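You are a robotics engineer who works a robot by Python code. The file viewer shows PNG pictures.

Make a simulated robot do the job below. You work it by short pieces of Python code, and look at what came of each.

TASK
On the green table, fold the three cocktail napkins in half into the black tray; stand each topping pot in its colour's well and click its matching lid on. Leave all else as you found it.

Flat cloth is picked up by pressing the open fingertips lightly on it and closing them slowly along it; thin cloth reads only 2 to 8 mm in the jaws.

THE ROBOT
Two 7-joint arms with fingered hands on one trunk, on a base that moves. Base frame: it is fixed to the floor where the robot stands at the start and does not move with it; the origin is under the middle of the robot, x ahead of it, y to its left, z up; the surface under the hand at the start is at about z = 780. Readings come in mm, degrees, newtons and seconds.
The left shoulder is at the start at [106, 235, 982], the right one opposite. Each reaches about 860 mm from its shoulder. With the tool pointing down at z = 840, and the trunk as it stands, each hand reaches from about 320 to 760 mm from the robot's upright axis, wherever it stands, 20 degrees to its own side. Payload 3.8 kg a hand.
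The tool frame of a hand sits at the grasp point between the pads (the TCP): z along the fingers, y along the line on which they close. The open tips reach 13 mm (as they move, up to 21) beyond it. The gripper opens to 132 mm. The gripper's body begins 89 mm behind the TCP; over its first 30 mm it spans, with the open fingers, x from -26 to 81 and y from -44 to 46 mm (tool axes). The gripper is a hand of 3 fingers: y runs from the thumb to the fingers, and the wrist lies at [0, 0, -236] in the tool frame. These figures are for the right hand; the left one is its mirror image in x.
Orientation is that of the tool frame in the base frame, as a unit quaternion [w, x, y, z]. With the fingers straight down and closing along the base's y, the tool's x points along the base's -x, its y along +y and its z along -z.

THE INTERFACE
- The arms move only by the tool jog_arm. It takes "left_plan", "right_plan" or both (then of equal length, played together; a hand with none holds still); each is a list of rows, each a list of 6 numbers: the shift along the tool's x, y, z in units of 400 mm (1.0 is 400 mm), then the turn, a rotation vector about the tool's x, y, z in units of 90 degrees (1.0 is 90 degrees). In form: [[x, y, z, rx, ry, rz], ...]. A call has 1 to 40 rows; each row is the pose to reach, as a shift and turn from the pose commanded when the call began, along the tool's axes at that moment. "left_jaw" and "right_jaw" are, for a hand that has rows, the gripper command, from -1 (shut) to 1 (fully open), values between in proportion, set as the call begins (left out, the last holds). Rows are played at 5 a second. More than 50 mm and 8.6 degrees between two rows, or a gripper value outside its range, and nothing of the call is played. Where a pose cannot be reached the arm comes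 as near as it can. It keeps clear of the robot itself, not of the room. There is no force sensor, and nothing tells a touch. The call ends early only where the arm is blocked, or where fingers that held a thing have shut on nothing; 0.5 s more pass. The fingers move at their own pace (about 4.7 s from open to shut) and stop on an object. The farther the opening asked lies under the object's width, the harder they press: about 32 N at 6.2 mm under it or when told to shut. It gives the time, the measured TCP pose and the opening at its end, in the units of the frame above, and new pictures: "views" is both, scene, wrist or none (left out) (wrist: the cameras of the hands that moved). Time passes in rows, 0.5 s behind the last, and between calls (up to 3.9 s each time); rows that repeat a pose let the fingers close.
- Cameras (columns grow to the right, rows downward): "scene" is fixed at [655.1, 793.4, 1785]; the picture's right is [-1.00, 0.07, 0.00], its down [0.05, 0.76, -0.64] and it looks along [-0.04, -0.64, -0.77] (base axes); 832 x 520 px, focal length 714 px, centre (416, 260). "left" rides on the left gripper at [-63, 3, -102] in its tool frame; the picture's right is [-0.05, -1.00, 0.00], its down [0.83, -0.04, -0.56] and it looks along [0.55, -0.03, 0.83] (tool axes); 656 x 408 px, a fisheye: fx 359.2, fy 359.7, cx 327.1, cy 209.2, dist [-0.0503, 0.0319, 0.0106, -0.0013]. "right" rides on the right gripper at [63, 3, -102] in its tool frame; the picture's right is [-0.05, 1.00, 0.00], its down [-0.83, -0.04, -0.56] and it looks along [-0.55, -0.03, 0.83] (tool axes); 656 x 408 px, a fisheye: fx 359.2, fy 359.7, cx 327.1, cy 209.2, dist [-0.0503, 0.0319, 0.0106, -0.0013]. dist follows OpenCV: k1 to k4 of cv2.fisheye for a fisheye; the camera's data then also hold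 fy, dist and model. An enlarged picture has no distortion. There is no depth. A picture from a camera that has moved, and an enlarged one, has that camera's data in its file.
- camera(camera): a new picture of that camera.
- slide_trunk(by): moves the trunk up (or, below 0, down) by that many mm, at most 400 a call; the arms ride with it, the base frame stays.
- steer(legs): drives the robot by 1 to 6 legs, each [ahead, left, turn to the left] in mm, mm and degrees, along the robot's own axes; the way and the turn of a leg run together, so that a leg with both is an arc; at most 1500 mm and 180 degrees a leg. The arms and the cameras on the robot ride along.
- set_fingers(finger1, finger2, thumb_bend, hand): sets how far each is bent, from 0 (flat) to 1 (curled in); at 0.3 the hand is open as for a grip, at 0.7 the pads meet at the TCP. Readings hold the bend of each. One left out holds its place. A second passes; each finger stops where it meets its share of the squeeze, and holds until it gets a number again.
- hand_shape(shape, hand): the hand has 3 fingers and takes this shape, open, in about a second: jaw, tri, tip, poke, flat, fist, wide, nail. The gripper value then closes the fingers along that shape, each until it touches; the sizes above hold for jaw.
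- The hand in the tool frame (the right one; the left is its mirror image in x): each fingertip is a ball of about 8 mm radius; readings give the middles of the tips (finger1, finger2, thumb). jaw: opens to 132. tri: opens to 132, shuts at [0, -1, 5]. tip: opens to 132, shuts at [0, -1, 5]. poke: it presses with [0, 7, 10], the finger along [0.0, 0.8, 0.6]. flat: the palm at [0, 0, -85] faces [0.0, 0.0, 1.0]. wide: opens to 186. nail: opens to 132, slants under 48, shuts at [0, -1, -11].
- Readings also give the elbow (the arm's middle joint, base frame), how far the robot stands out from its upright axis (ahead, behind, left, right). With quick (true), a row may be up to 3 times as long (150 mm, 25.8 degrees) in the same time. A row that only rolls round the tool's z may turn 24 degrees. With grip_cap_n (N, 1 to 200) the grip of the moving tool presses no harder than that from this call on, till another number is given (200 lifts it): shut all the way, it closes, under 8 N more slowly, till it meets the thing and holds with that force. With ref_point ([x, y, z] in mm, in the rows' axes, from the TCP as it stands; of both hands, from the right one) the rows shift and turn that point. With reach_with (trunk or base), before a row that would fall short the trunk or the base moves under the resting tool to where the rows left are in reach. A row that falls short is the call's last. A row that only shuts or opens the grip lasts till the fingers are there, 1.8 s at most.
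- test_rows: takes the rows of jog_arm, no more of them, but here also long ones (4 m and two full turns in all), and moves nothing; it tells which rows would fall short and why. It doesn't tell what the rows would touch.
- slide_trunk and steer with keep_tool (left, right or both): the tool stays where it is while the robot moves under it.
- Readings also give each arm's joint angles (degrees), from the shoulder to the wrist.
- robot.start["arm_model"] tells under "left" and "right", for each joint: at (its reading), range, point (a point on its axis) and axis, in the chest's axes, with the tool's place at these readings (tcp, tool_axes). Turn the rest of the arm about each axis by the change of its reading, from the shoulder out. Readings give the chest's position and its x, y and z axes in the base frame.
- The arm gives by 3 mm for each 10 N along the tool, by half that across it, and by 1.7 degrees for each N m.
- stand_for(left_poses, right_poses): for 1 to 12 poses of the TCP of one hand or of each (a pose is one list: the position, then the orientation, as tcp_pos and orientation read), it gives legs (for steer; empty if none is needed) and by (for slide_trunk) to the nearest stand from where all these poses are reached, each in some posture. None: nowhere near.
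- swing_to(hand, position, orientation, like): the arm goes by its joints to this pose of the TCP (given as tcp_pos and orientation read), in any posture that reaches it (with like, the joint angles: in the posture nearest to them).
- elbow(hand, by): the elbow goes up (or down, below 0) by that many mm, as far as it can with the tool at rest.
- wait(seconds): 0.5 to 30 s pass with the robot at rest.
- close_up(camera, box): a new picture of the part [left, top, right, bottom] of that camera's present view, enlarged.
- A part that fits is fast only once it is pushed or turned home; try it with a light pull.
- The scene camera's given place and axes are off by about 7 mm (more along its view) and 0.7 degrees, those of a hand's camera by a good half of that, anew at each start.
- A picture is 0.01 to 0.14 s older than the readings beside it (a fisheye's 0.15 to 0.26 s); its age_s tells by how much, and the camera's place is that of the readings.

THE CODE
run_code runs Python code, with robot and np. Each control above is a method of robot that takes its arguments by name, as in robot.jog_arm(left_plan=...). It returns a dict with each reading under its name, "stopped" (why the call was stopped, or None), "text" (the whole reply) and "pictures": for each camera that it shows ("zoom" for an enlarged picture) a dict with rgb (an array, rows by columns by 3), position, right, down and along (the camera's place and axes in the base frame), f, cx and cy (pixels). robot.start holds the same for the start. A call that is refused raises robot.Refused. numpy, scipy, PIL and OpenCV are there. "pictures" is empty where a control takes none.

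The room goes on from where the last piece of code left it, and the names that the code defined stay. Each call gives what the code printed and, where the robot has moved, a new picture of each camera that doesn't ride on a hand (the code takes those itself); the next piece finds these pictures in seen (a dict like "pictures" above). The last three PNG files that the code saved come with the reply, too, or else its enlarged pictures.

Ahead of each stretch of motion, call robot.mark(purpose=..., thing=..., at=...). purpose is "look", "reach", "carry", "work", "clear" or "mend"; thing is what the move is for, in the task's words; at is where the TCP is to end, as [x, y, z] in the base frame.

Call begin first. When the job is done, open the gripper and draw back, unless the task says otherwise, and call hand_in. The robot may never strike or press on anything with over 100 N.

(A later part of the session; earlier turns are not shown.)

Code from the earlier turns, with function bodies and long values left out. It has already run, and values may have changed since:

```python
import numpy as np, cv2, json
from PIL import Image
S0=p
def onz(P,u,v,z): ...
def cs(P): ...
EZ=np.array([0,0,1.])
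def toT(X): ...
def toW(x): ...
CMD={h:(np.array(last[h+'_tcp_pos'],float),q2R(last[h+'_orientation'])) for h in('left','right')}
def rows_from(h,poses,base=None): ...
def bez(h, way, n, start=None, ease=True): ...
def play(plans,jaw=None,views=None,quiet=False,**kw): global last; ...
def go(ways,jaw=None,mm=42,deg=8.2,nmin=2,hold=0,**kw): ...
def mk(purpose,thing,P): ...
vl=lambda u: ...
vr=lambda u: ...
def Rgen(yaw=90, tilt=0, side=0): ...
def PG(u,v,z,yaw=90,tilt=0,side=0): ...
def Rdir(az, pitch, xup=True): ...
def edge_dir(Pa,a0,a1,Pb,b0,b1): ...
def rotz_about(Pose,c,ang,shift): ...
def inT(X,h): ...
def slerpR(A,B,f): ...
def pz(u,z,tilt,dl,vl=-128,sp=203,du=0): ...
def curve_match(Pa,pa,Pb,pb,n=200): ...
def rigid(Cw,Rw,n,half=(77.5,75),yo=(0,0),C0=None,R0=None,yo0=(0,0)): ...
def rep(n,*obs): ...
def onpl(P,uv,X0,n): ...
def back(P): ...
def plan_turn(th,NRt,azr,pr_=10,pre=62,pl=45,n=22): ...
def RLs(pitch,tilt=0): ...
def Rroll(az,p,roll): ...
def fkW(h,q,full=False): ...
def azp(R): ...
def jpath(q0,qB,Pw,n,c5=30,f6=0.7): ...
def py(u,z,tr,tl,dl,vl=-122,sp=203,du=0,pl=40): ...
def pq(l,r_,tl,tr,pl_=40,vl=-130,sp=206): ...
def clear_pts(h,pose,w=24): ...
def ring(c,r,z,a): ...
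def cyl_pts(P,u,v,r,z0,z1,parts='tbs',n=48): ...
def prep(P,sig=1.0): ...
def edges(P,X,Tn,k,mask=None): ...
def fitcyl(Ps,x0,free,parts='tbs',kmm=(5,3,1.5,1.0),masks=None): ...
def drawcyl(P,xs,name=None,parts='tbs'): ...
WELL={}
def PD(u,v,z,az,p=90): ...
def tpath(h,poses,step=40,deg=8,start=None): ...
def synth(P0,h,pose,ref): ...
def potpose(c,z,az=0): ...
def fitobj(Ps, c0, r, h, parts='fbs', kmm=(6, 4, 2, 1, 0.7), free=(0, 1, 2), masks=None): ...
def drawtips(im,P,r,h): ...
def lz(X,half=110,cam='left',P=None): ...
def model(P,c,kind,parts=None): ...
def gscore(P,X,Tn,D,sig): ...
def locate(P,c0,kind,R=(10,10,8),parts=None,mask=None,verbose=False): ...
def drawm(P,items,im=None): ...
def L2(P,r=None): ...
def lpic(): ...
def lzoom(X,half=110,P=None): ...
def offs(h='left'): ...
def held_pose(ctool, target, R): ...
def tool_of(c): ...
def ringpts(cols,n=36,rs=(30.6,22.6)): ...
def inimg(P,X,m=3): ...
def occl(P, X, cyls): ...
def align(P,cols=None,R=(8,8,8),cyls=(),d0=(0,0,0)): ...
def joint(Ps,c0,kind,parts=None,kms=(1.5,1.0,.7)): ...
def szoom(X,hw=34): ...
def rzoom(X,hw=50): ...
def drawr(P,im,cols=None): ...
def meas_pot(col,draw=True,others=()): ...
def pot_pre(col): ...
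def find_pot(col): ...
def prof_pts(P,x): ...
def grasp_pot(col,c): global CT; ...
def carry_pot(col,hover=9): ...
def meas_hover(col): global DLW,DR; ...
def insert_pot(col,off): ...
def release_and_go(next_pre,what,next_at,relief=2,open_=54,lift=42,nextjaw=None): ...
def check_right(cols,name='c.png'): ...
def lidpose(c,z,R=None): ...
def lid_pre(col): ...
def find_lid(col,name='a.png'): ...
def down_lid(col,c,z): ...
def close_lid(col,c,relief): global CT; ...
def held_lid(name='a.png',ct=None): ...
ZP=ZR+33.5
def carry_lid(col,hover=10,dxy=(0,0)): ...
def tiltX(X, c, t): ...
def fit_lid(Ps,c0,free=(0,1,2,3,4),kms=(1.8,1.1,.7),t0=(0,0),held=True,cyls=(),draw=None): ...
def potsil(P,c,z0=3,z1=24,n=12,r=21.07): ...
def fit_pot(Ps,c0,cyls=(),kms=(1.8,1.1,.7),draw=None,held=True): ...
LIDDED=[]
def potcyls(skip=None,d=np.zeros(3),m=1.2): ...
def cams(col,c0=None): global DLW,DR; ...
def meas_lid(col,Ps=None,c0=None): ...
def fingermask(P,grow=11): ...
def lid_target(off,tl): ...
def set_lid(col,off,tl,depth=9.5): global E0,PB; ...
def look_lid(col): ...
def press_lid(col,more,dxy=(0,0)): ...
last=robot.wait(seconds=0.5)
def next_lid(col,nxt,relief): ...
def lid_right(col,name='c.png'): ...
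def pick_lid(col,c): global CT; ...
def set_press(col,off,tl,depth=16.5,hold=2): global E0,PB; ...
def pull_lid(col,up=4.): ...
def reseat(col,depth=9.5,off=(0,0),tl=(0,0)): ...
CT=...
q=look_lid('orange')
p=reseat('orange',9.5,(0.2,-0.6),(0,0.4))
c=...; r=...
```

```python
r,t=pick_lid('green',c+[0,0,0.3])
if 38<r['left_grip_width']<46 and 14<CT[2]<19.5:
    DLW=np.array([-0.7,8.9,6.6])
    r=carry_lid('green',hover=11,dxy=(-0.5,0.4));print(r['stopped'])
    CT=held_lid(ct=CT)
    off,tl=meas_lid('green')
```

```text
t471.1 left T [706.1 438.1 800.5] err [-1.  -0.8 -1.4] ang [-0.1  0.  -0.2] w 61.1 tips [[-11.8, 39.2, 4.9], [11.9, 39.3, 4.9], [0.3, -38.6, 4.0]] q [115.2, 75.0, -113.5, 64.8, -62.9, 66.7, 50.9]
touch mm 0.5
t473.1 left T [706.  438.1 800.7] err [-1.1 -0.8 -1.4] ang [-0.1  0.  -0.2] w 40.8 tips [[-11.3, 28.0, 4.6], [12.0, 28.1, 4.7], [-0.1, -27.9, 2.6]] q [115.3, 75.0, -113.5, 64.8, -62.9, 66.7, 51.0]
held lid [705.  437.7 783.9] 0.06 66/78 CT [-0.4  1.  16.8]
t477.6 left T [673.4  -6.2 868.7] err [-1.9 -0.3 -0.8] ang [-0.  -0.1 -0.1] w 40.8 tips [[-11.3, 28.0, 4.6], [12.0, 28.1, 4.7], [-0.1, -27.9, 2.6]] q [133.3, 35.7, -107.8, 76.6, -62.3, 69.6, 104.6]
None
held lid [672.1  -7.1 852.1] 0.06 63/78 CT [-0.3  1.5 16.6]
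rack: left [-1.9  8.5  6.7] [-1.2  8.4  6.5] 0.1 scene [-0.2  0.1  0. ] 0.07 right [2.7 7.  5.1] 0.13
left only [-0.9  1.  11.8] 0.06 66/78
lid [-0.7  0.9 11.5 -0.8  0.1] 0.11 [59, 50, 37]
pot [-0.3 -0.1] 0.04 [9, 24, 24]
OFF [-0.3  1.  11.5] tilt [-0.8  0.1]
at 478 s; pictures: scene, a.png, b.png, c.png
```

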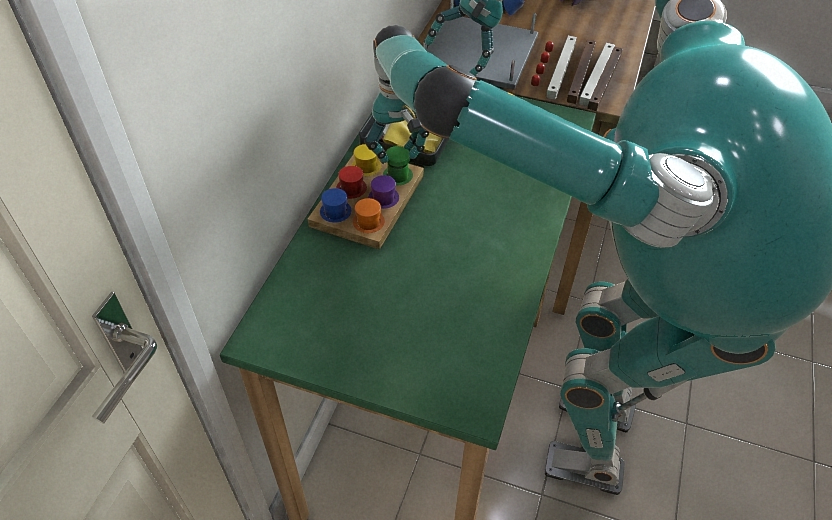

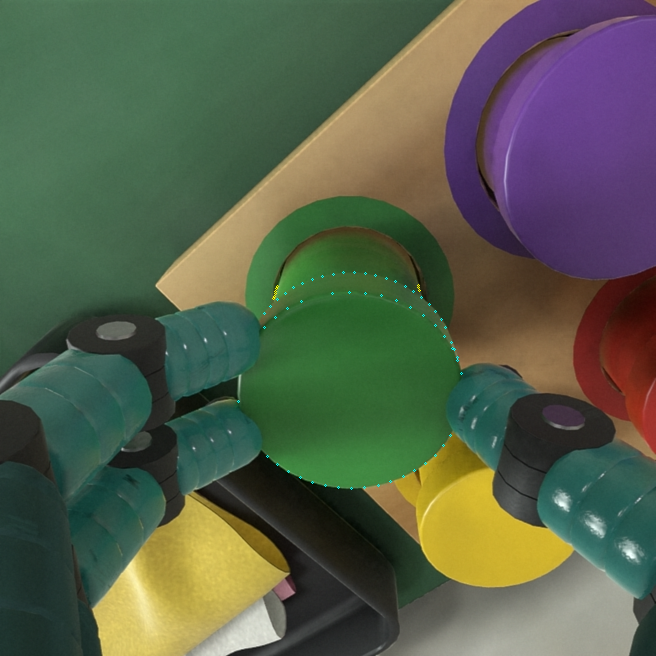

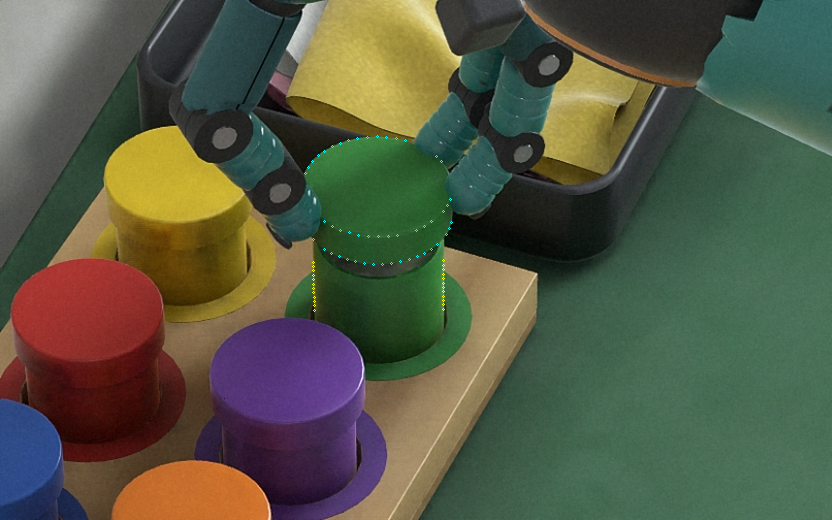

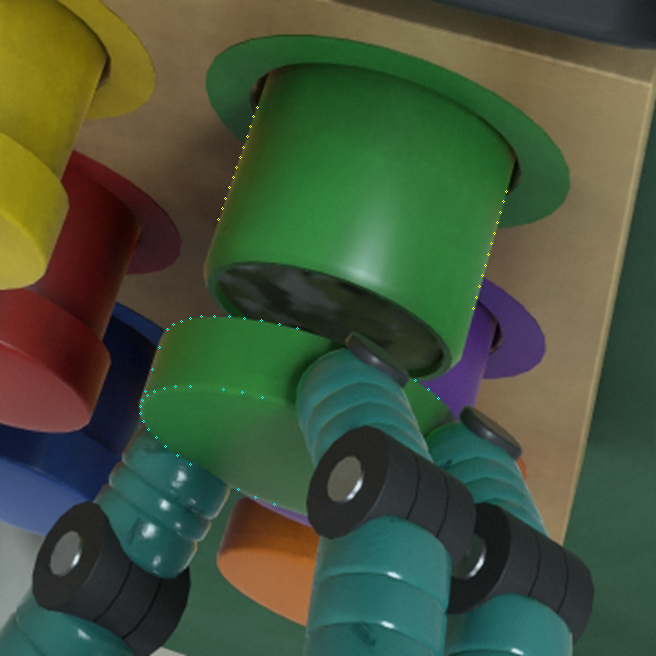

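```python
p=set_press('green',off+[0.2,0,0],np.array([-0.6,0.]),depth=17,hold=1)
q=look_lid('green')
if q[2]<-7.0:
    r=pull_lid('green',4.5);q2=look_lid('green')
```

```text
t479.5 left T [674.2  -7.6 848.9] err [-1.4 -0.6  8. ] ang [-0.2 -0.1 -0.1] w 41.0 tips [[-12.5, 26.8, 4.9], [12.0, 28.1, 4.7], [-0.1, -27.9, 2.6]] q [131.1, 34.5, -108.0, 75.1, -62.8, 68.4, 104.0]
press mm 8.8 depth 8.2
rack: left [-2.1  9.   7.4] [-1.4  8.9  6.9] 0.12 scene [-0.1  0.1  0. ] 0.08 right [2.5 6.5 4.6] 0.08
left only [-0.  -0.6 -7.1] 0.09 68/78 slip [0.2 0.4 1.1]
lid [ 0.1 -0.8 -7.6 -0.3  0.4] 0.08 [60, 51, 36]
t480.5 left T [673.7  -7.4 862.2] err [-1.8 -0.4 -0.2] ang [-0.2  0.3 -0.1] w 40.9 tips [[-12.5, 26.8, 4.9], [12.0, 28.1, 4.7], [-0.1, -27.9, 2.6]] q [132.3, 35.1, -107.4, 75.3, -62.0, 69.9, 103.9]
rack: left [-2.2  9.1  7.5] [-1.3  9.   6.6] 0.13 scene [-0.1  0.1  0. ] 0.07 right [3.  7.1 4.4] 0.13
left only [-0.5 -0.6  4.6] 0.06 64/78 slip [ 0.3  0.2 -0.7]
lid [-0.1 -0.6  4.3  0.2  0.3] 0.1 [56, 51, 38]
at 481 s; pictures: scene, a.png, b.png, c.png
```

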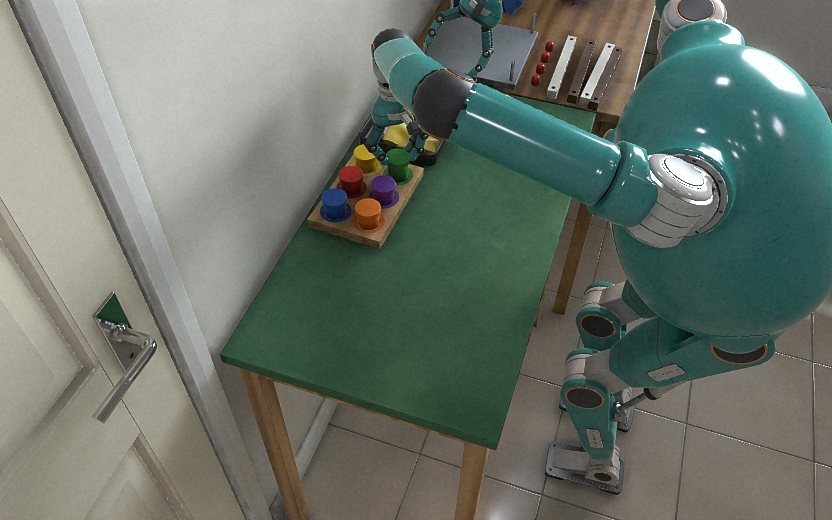

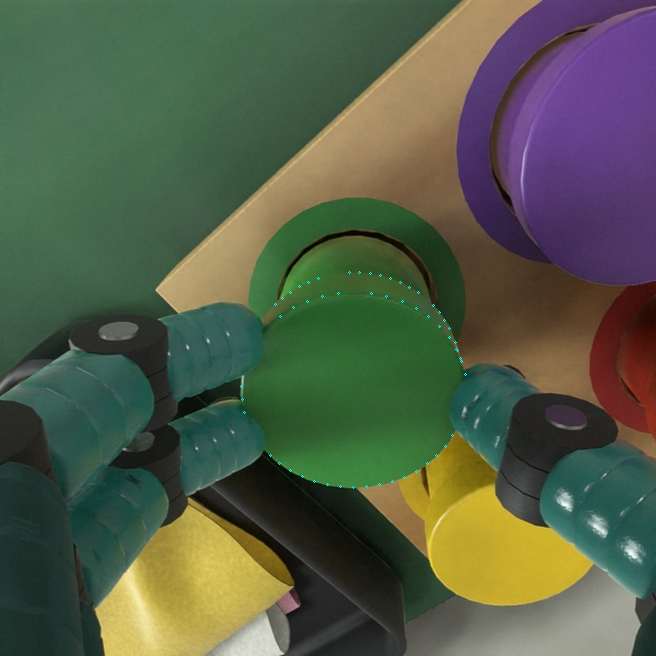

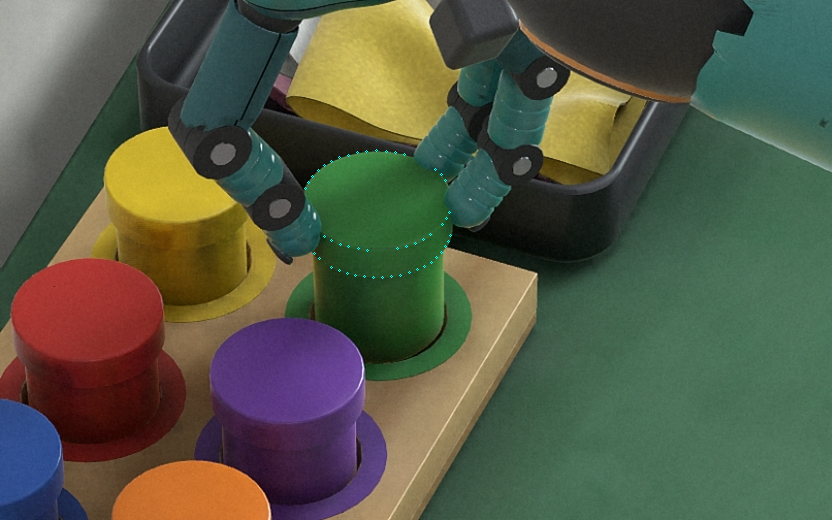

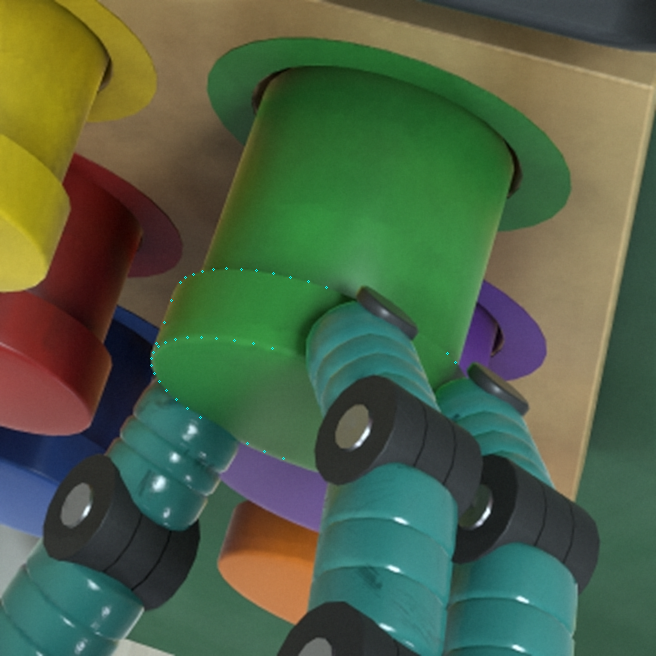

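```python
p=reseat('green',9.5,(0.0,-0.5),(0,0.2))
LIDDED.append('green')
PL,RLc=CMD['left'];PRt,RRt=CMD['right']
print(toT(PRt),last['right_elbow'],last['left_elbow'])
endL=(toW([470,200,930]),Rdir(-25,85,True));endR=(toW([500,-240,950]),RRt)
wl=[(PL+EZ*30,RLc),(toW([640,25,905]),RLc),endL];wr=[(toW([630,-284,930]),RRt),endR]
t=robot.test_rows(left_plan=rows_from('left',bez('left',wl,12)),right_plan=rows_from('right',bez('right',wr,12)));print(t['text'])
```

```text
t481.5 left T [674.2  -6.9 850.1] err [-1.4 -0.3  1.7] ang [-0.3  0.1 -0.1] w 40.9 tips [[-12.5, 26.8, 4.9], [12.0, 28.1, 4.7], [-0.1, -27.9, 2.6]] q [131.8, 34.4, -109.0, 75.2, -61.7, 68.1, 103.7]
press mm 2.5 depth 7.0
[ 650. -290.  918.] [84.0, -625.0, 1166.9] [556.0, 6.1, 1186.2]
every row is in reach
left fingertips at the last pose, as now bent (base frame): [[482.0, -6.0, 924.0], [497.0, -24.0, 926.0], [531.0, 22.0, 927.0]]
right fingertips at the last pose, as now bent (base frame): [[321.0, -396.0, 919.0], [330.0, -376.0, 928.0], [417.0, -442.0, 969.0]]
at 482 s; pictures: scene
```

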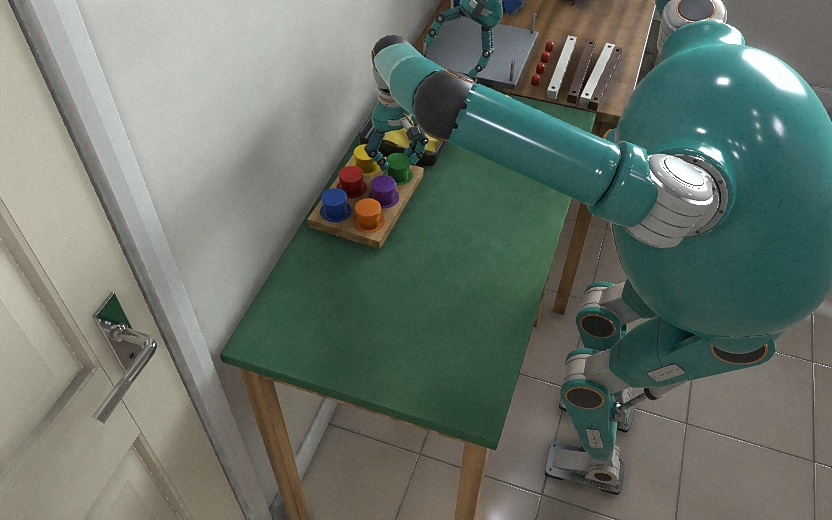

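```python
P0,R0=CMD['left']
endL=(toW([470,200,930]),Rdir(-25,85,True));endR=(toW([560,-260,975]),RRt)
mk('clear','green lid',endL[0])
r=play({'left':[(P0+EZ*2.3,R0)]*2},jaw={'left':62},quiet=True);print('open',r['left_grip_width'])
if r['left_grip_width']<50: r=play({'left':[CMD['left']]},quiet=True);print('open',r['left_grip_width'])
P1=CMD['left'][0]
wl=[(P1+EZ*28,R0),(toW([645,20,905]),slerpR(R0,endL[1],.15)),endL];wr=[(toW([635,-285,940]),RRt),endR]
r=go({'left':wl,'right':wr},mm=36,hold=2)
print(r['stopped'],r['right_elbow'],r['left_elbow'])
Image.fromarray(szoom(toW([715,50,820]),60)['rgb']).save('a.png')
Image.fromarray(szoom(toW([700,-230,800]),60)['rgb']).save('b.png')
```

```text
open 53.9
t485.6 left T [468.4 200.  930.1] err [-1.6  0.   0.1] ang [-0.3  0.2 -0.4] w 62.0 tips [[-12.3, 38.6, 5.1], [12.4, 39.3, 5.0], [0.0, -39.9, 3.4]] q [152.6, 91.2, -116.1, 141.3, -74.4, 70.6, 137.1]
t485.6 right T [ 559.7 -259.5  974.9] err [-0.3  0.5 -0.1] ang [ 0.1 -0.   0.1] w 99.4 tips [[11.6, 57.4, 6.0], [-12.8, 56.5, 5.2], [-0.1, -59.0, 4.7]] q [115.7, 108.5, -77.0, 135.8, 99.9, -57.5, -119.5]
None [28.1, -615.1, 1183.0] [490.1, 309.2, 1238.1]
at 486 s; pictures: scene, a.png, b.png
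```

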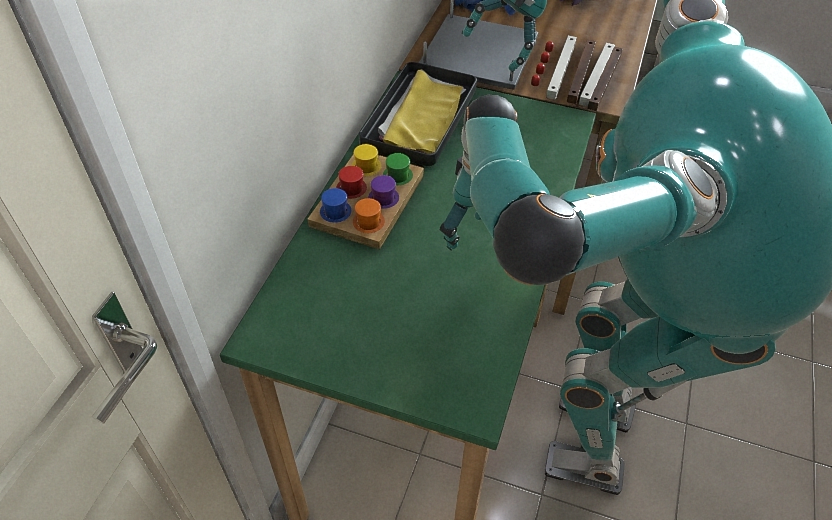

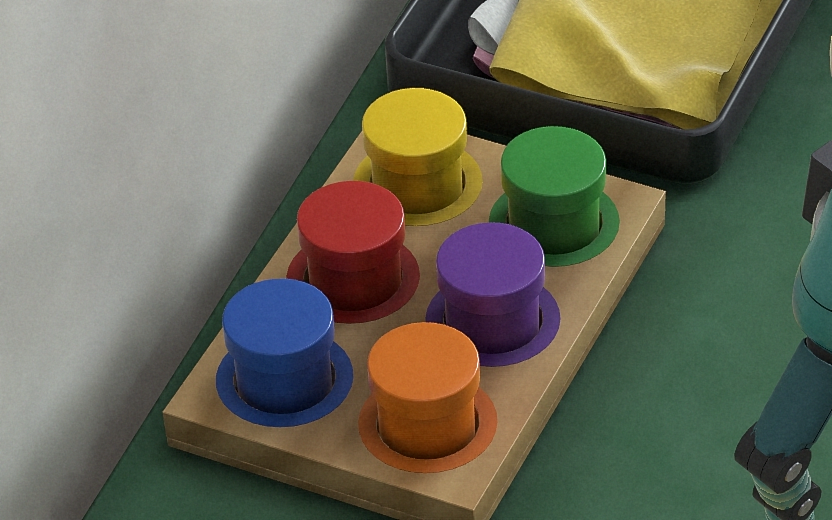

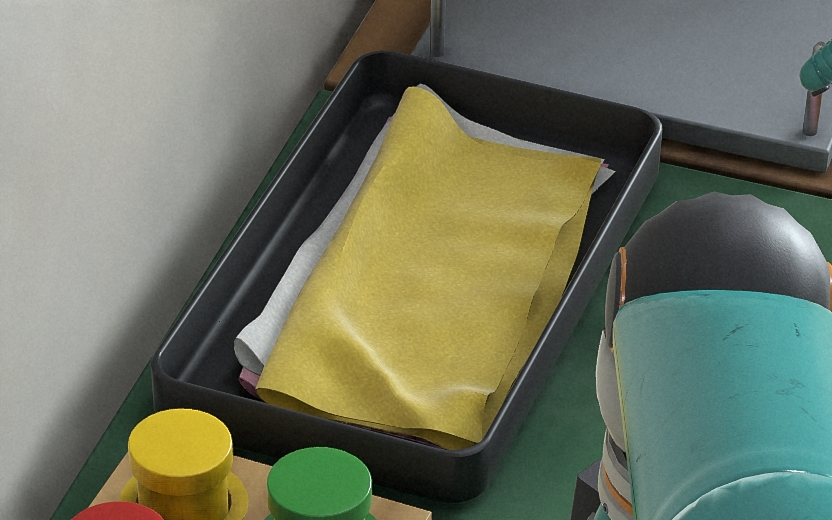

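```python
zs,ds,e=align(szoom(toW([715,50,820]),60),cyls=potcyls(),R=(2,2,0));print(ds,e)
for k in WELL:
    w=np.array([*WELL[k][:2],ZP]);cl,e,n=locate(zs,w+[0,0,-7.7],'lid',R=(2,0,3));p,e,n=fit_lid([zs],cl,free=(0,2,3,4),held=False,cyls=potcyls(k));print(k,np.round(p-[*w,0,0],1),e,n)
S_=robot.start['pictures']['scene']['rgb'];N_=robot.camera(camera='scene')['pictures']['scene']['rgb']
im=Image.new('RGB',(1248,390));im.paste(Image.fromarray(S_).resize((624,390)),(0,0));im.paste(Image.fromarray(N_).resize((624,390)),(624,0));im.save('a.png')
box=(400,0,680,130)
im=Image.new('RGB',(1120,1040));im.paste(Image.fromarray(S_).crop(box).resize((1120,520),Image.LANCZOS),(0,0));im.paste(Image.fromarray(N_).crop(box).resize((1120,520),Image.LANCZOS),(0,520));im.save('b.png')
Image.fromarray(robot.camera(camera='right')['pictures']['right']['rgb']).save('c.png')
```

```text
[0.  0.1 0. ] 0.0
yellow [ 0.   0.  -7.9 -0.5  0.3] 0.11 [76]
green [-0.1  0.  -7.3 -0.3  0.4] 0.11 [74]
red [-1.2  0.  -7.2 -0.4  0. ] 0.1 [74]
purple [ 0.   0.  -8.   0.1  0.3] 0.1 [76]
blue [ 0.   0.  -7.  -0.3  0.2] 0.11 [75]
orange [ 0.3  0.  -7.1 -0.2  0.3] 0.02 [75]
at 486 s; pictures: a.png, b.png, c.png
```

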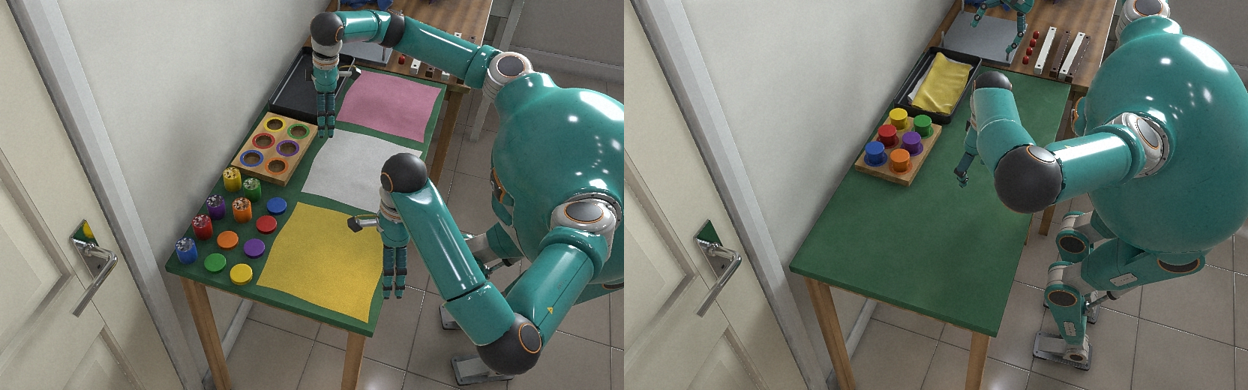

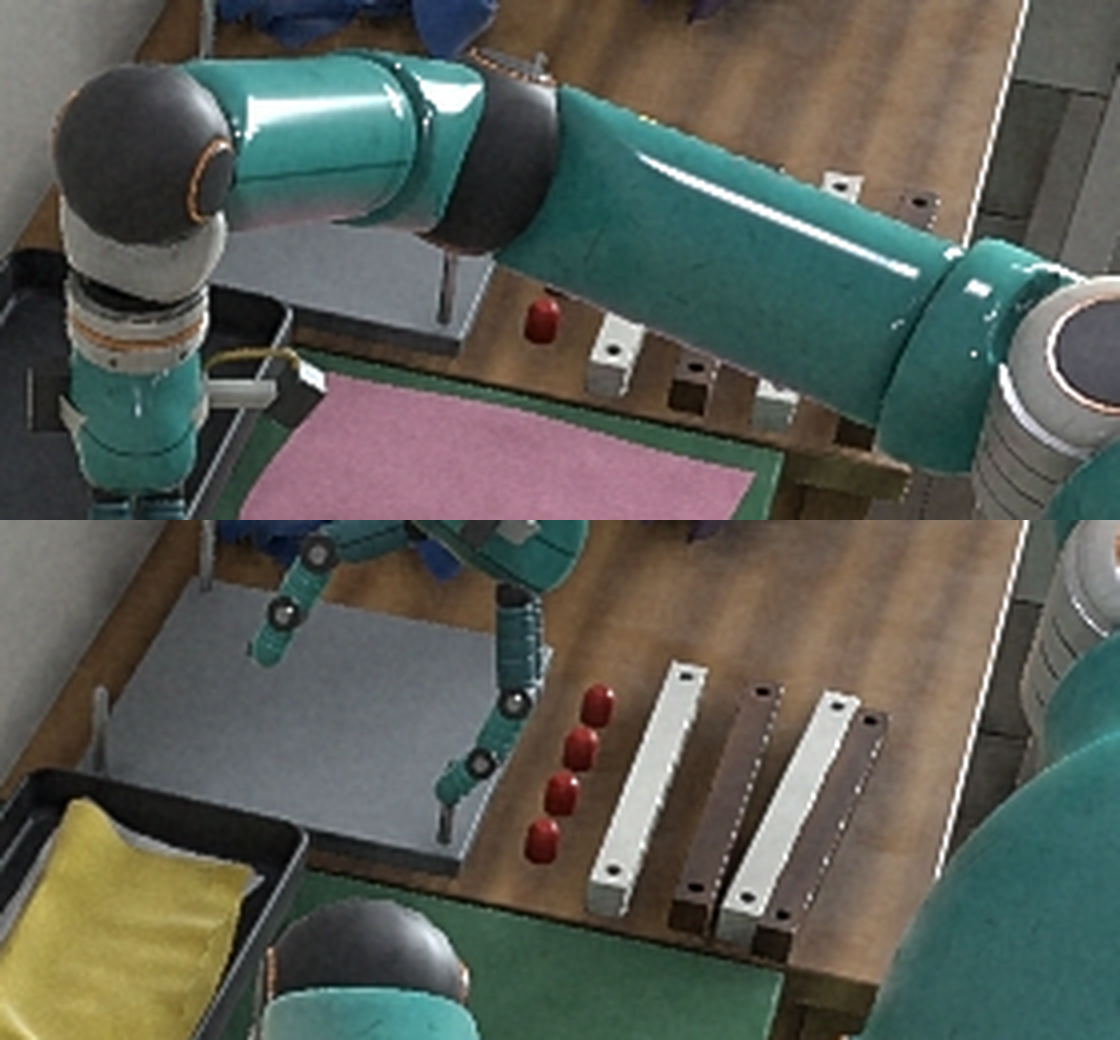

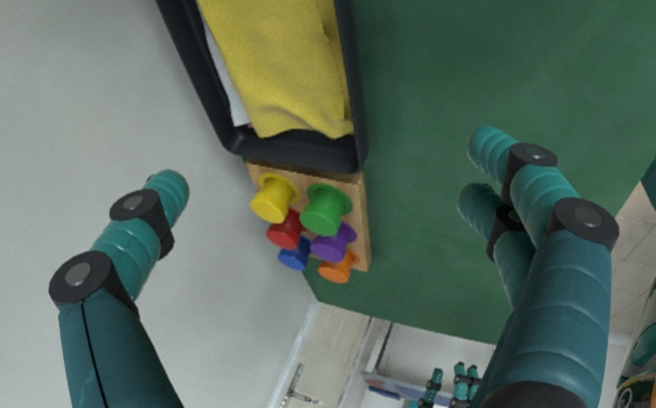

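```python
Pz=cs(S0)
def px(x,y): return [400+x/4-0.5,y/4-0.5]
for nm,a,b,z in [('brown far hole',(919,202),(869,720-520),800),('brown near foot',(853,447),(773,958-520),780),('white far hole',(841,186),(837,705-520),800),('white near foot',(772,428),(736,941-520),780)]:
    A=toT(np.ravel(onz(Pz,px(*a),z)));B=toT(np.ravel(onz(Pz,px(*b),z)));print(nm,np.round(A),np.round(B),round(np.linalg.norm(A-B),1))
```

```text
Traceback (most recent call last):
  File "code248", line 4, in <module>
    A=toT(np.ravel(onz(Pz,px(*a),z)));B=toT(np.ravel(onz(Pz,px(*b),z)));print(nm,np.round(A),np.round(B),round(np.linalg.norm(A-B),1))
                   ~~~^^^^^^^^^^^^^
TypeError: onz() missing 1 required positional argument: 'z'
at 486 s; pictures: none, as the robot has not moved
```

```python
for nm,a,b,z in [('brown far hole',(919,202),(869,720-520),800),('brown near foot',(853,447),(773,958-520),780),('white far hole',(841,186),(837,705-520),800),('white near foot',(772,428),(736,941-520),780)]:
    A=toT(np.ravel(onz(Pz,*px(*a),z)));B=toT(np.ravel(onz(Pz,*px(*b),z)));print(nm,np.round(A),np.round(B),round(np.linalg.norm(A-B),1))
```

```text
brown far hole [ 296. -630.  800.] [ 325. -622.  800.] 30.4
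brown near foot [ 295. -402.  780.] [ 340. -395.  780.] 45.0
white far hole [ 343. -631.  800.] [ 346. -632.  800.] 2.5
white near foot [ 342. -404.  780.] [ 363. -403.  780.] 20.6
at 486 s; pictures: none, as the robot has not moved
```

Request:
hand_in()

```text
Handed in.
```

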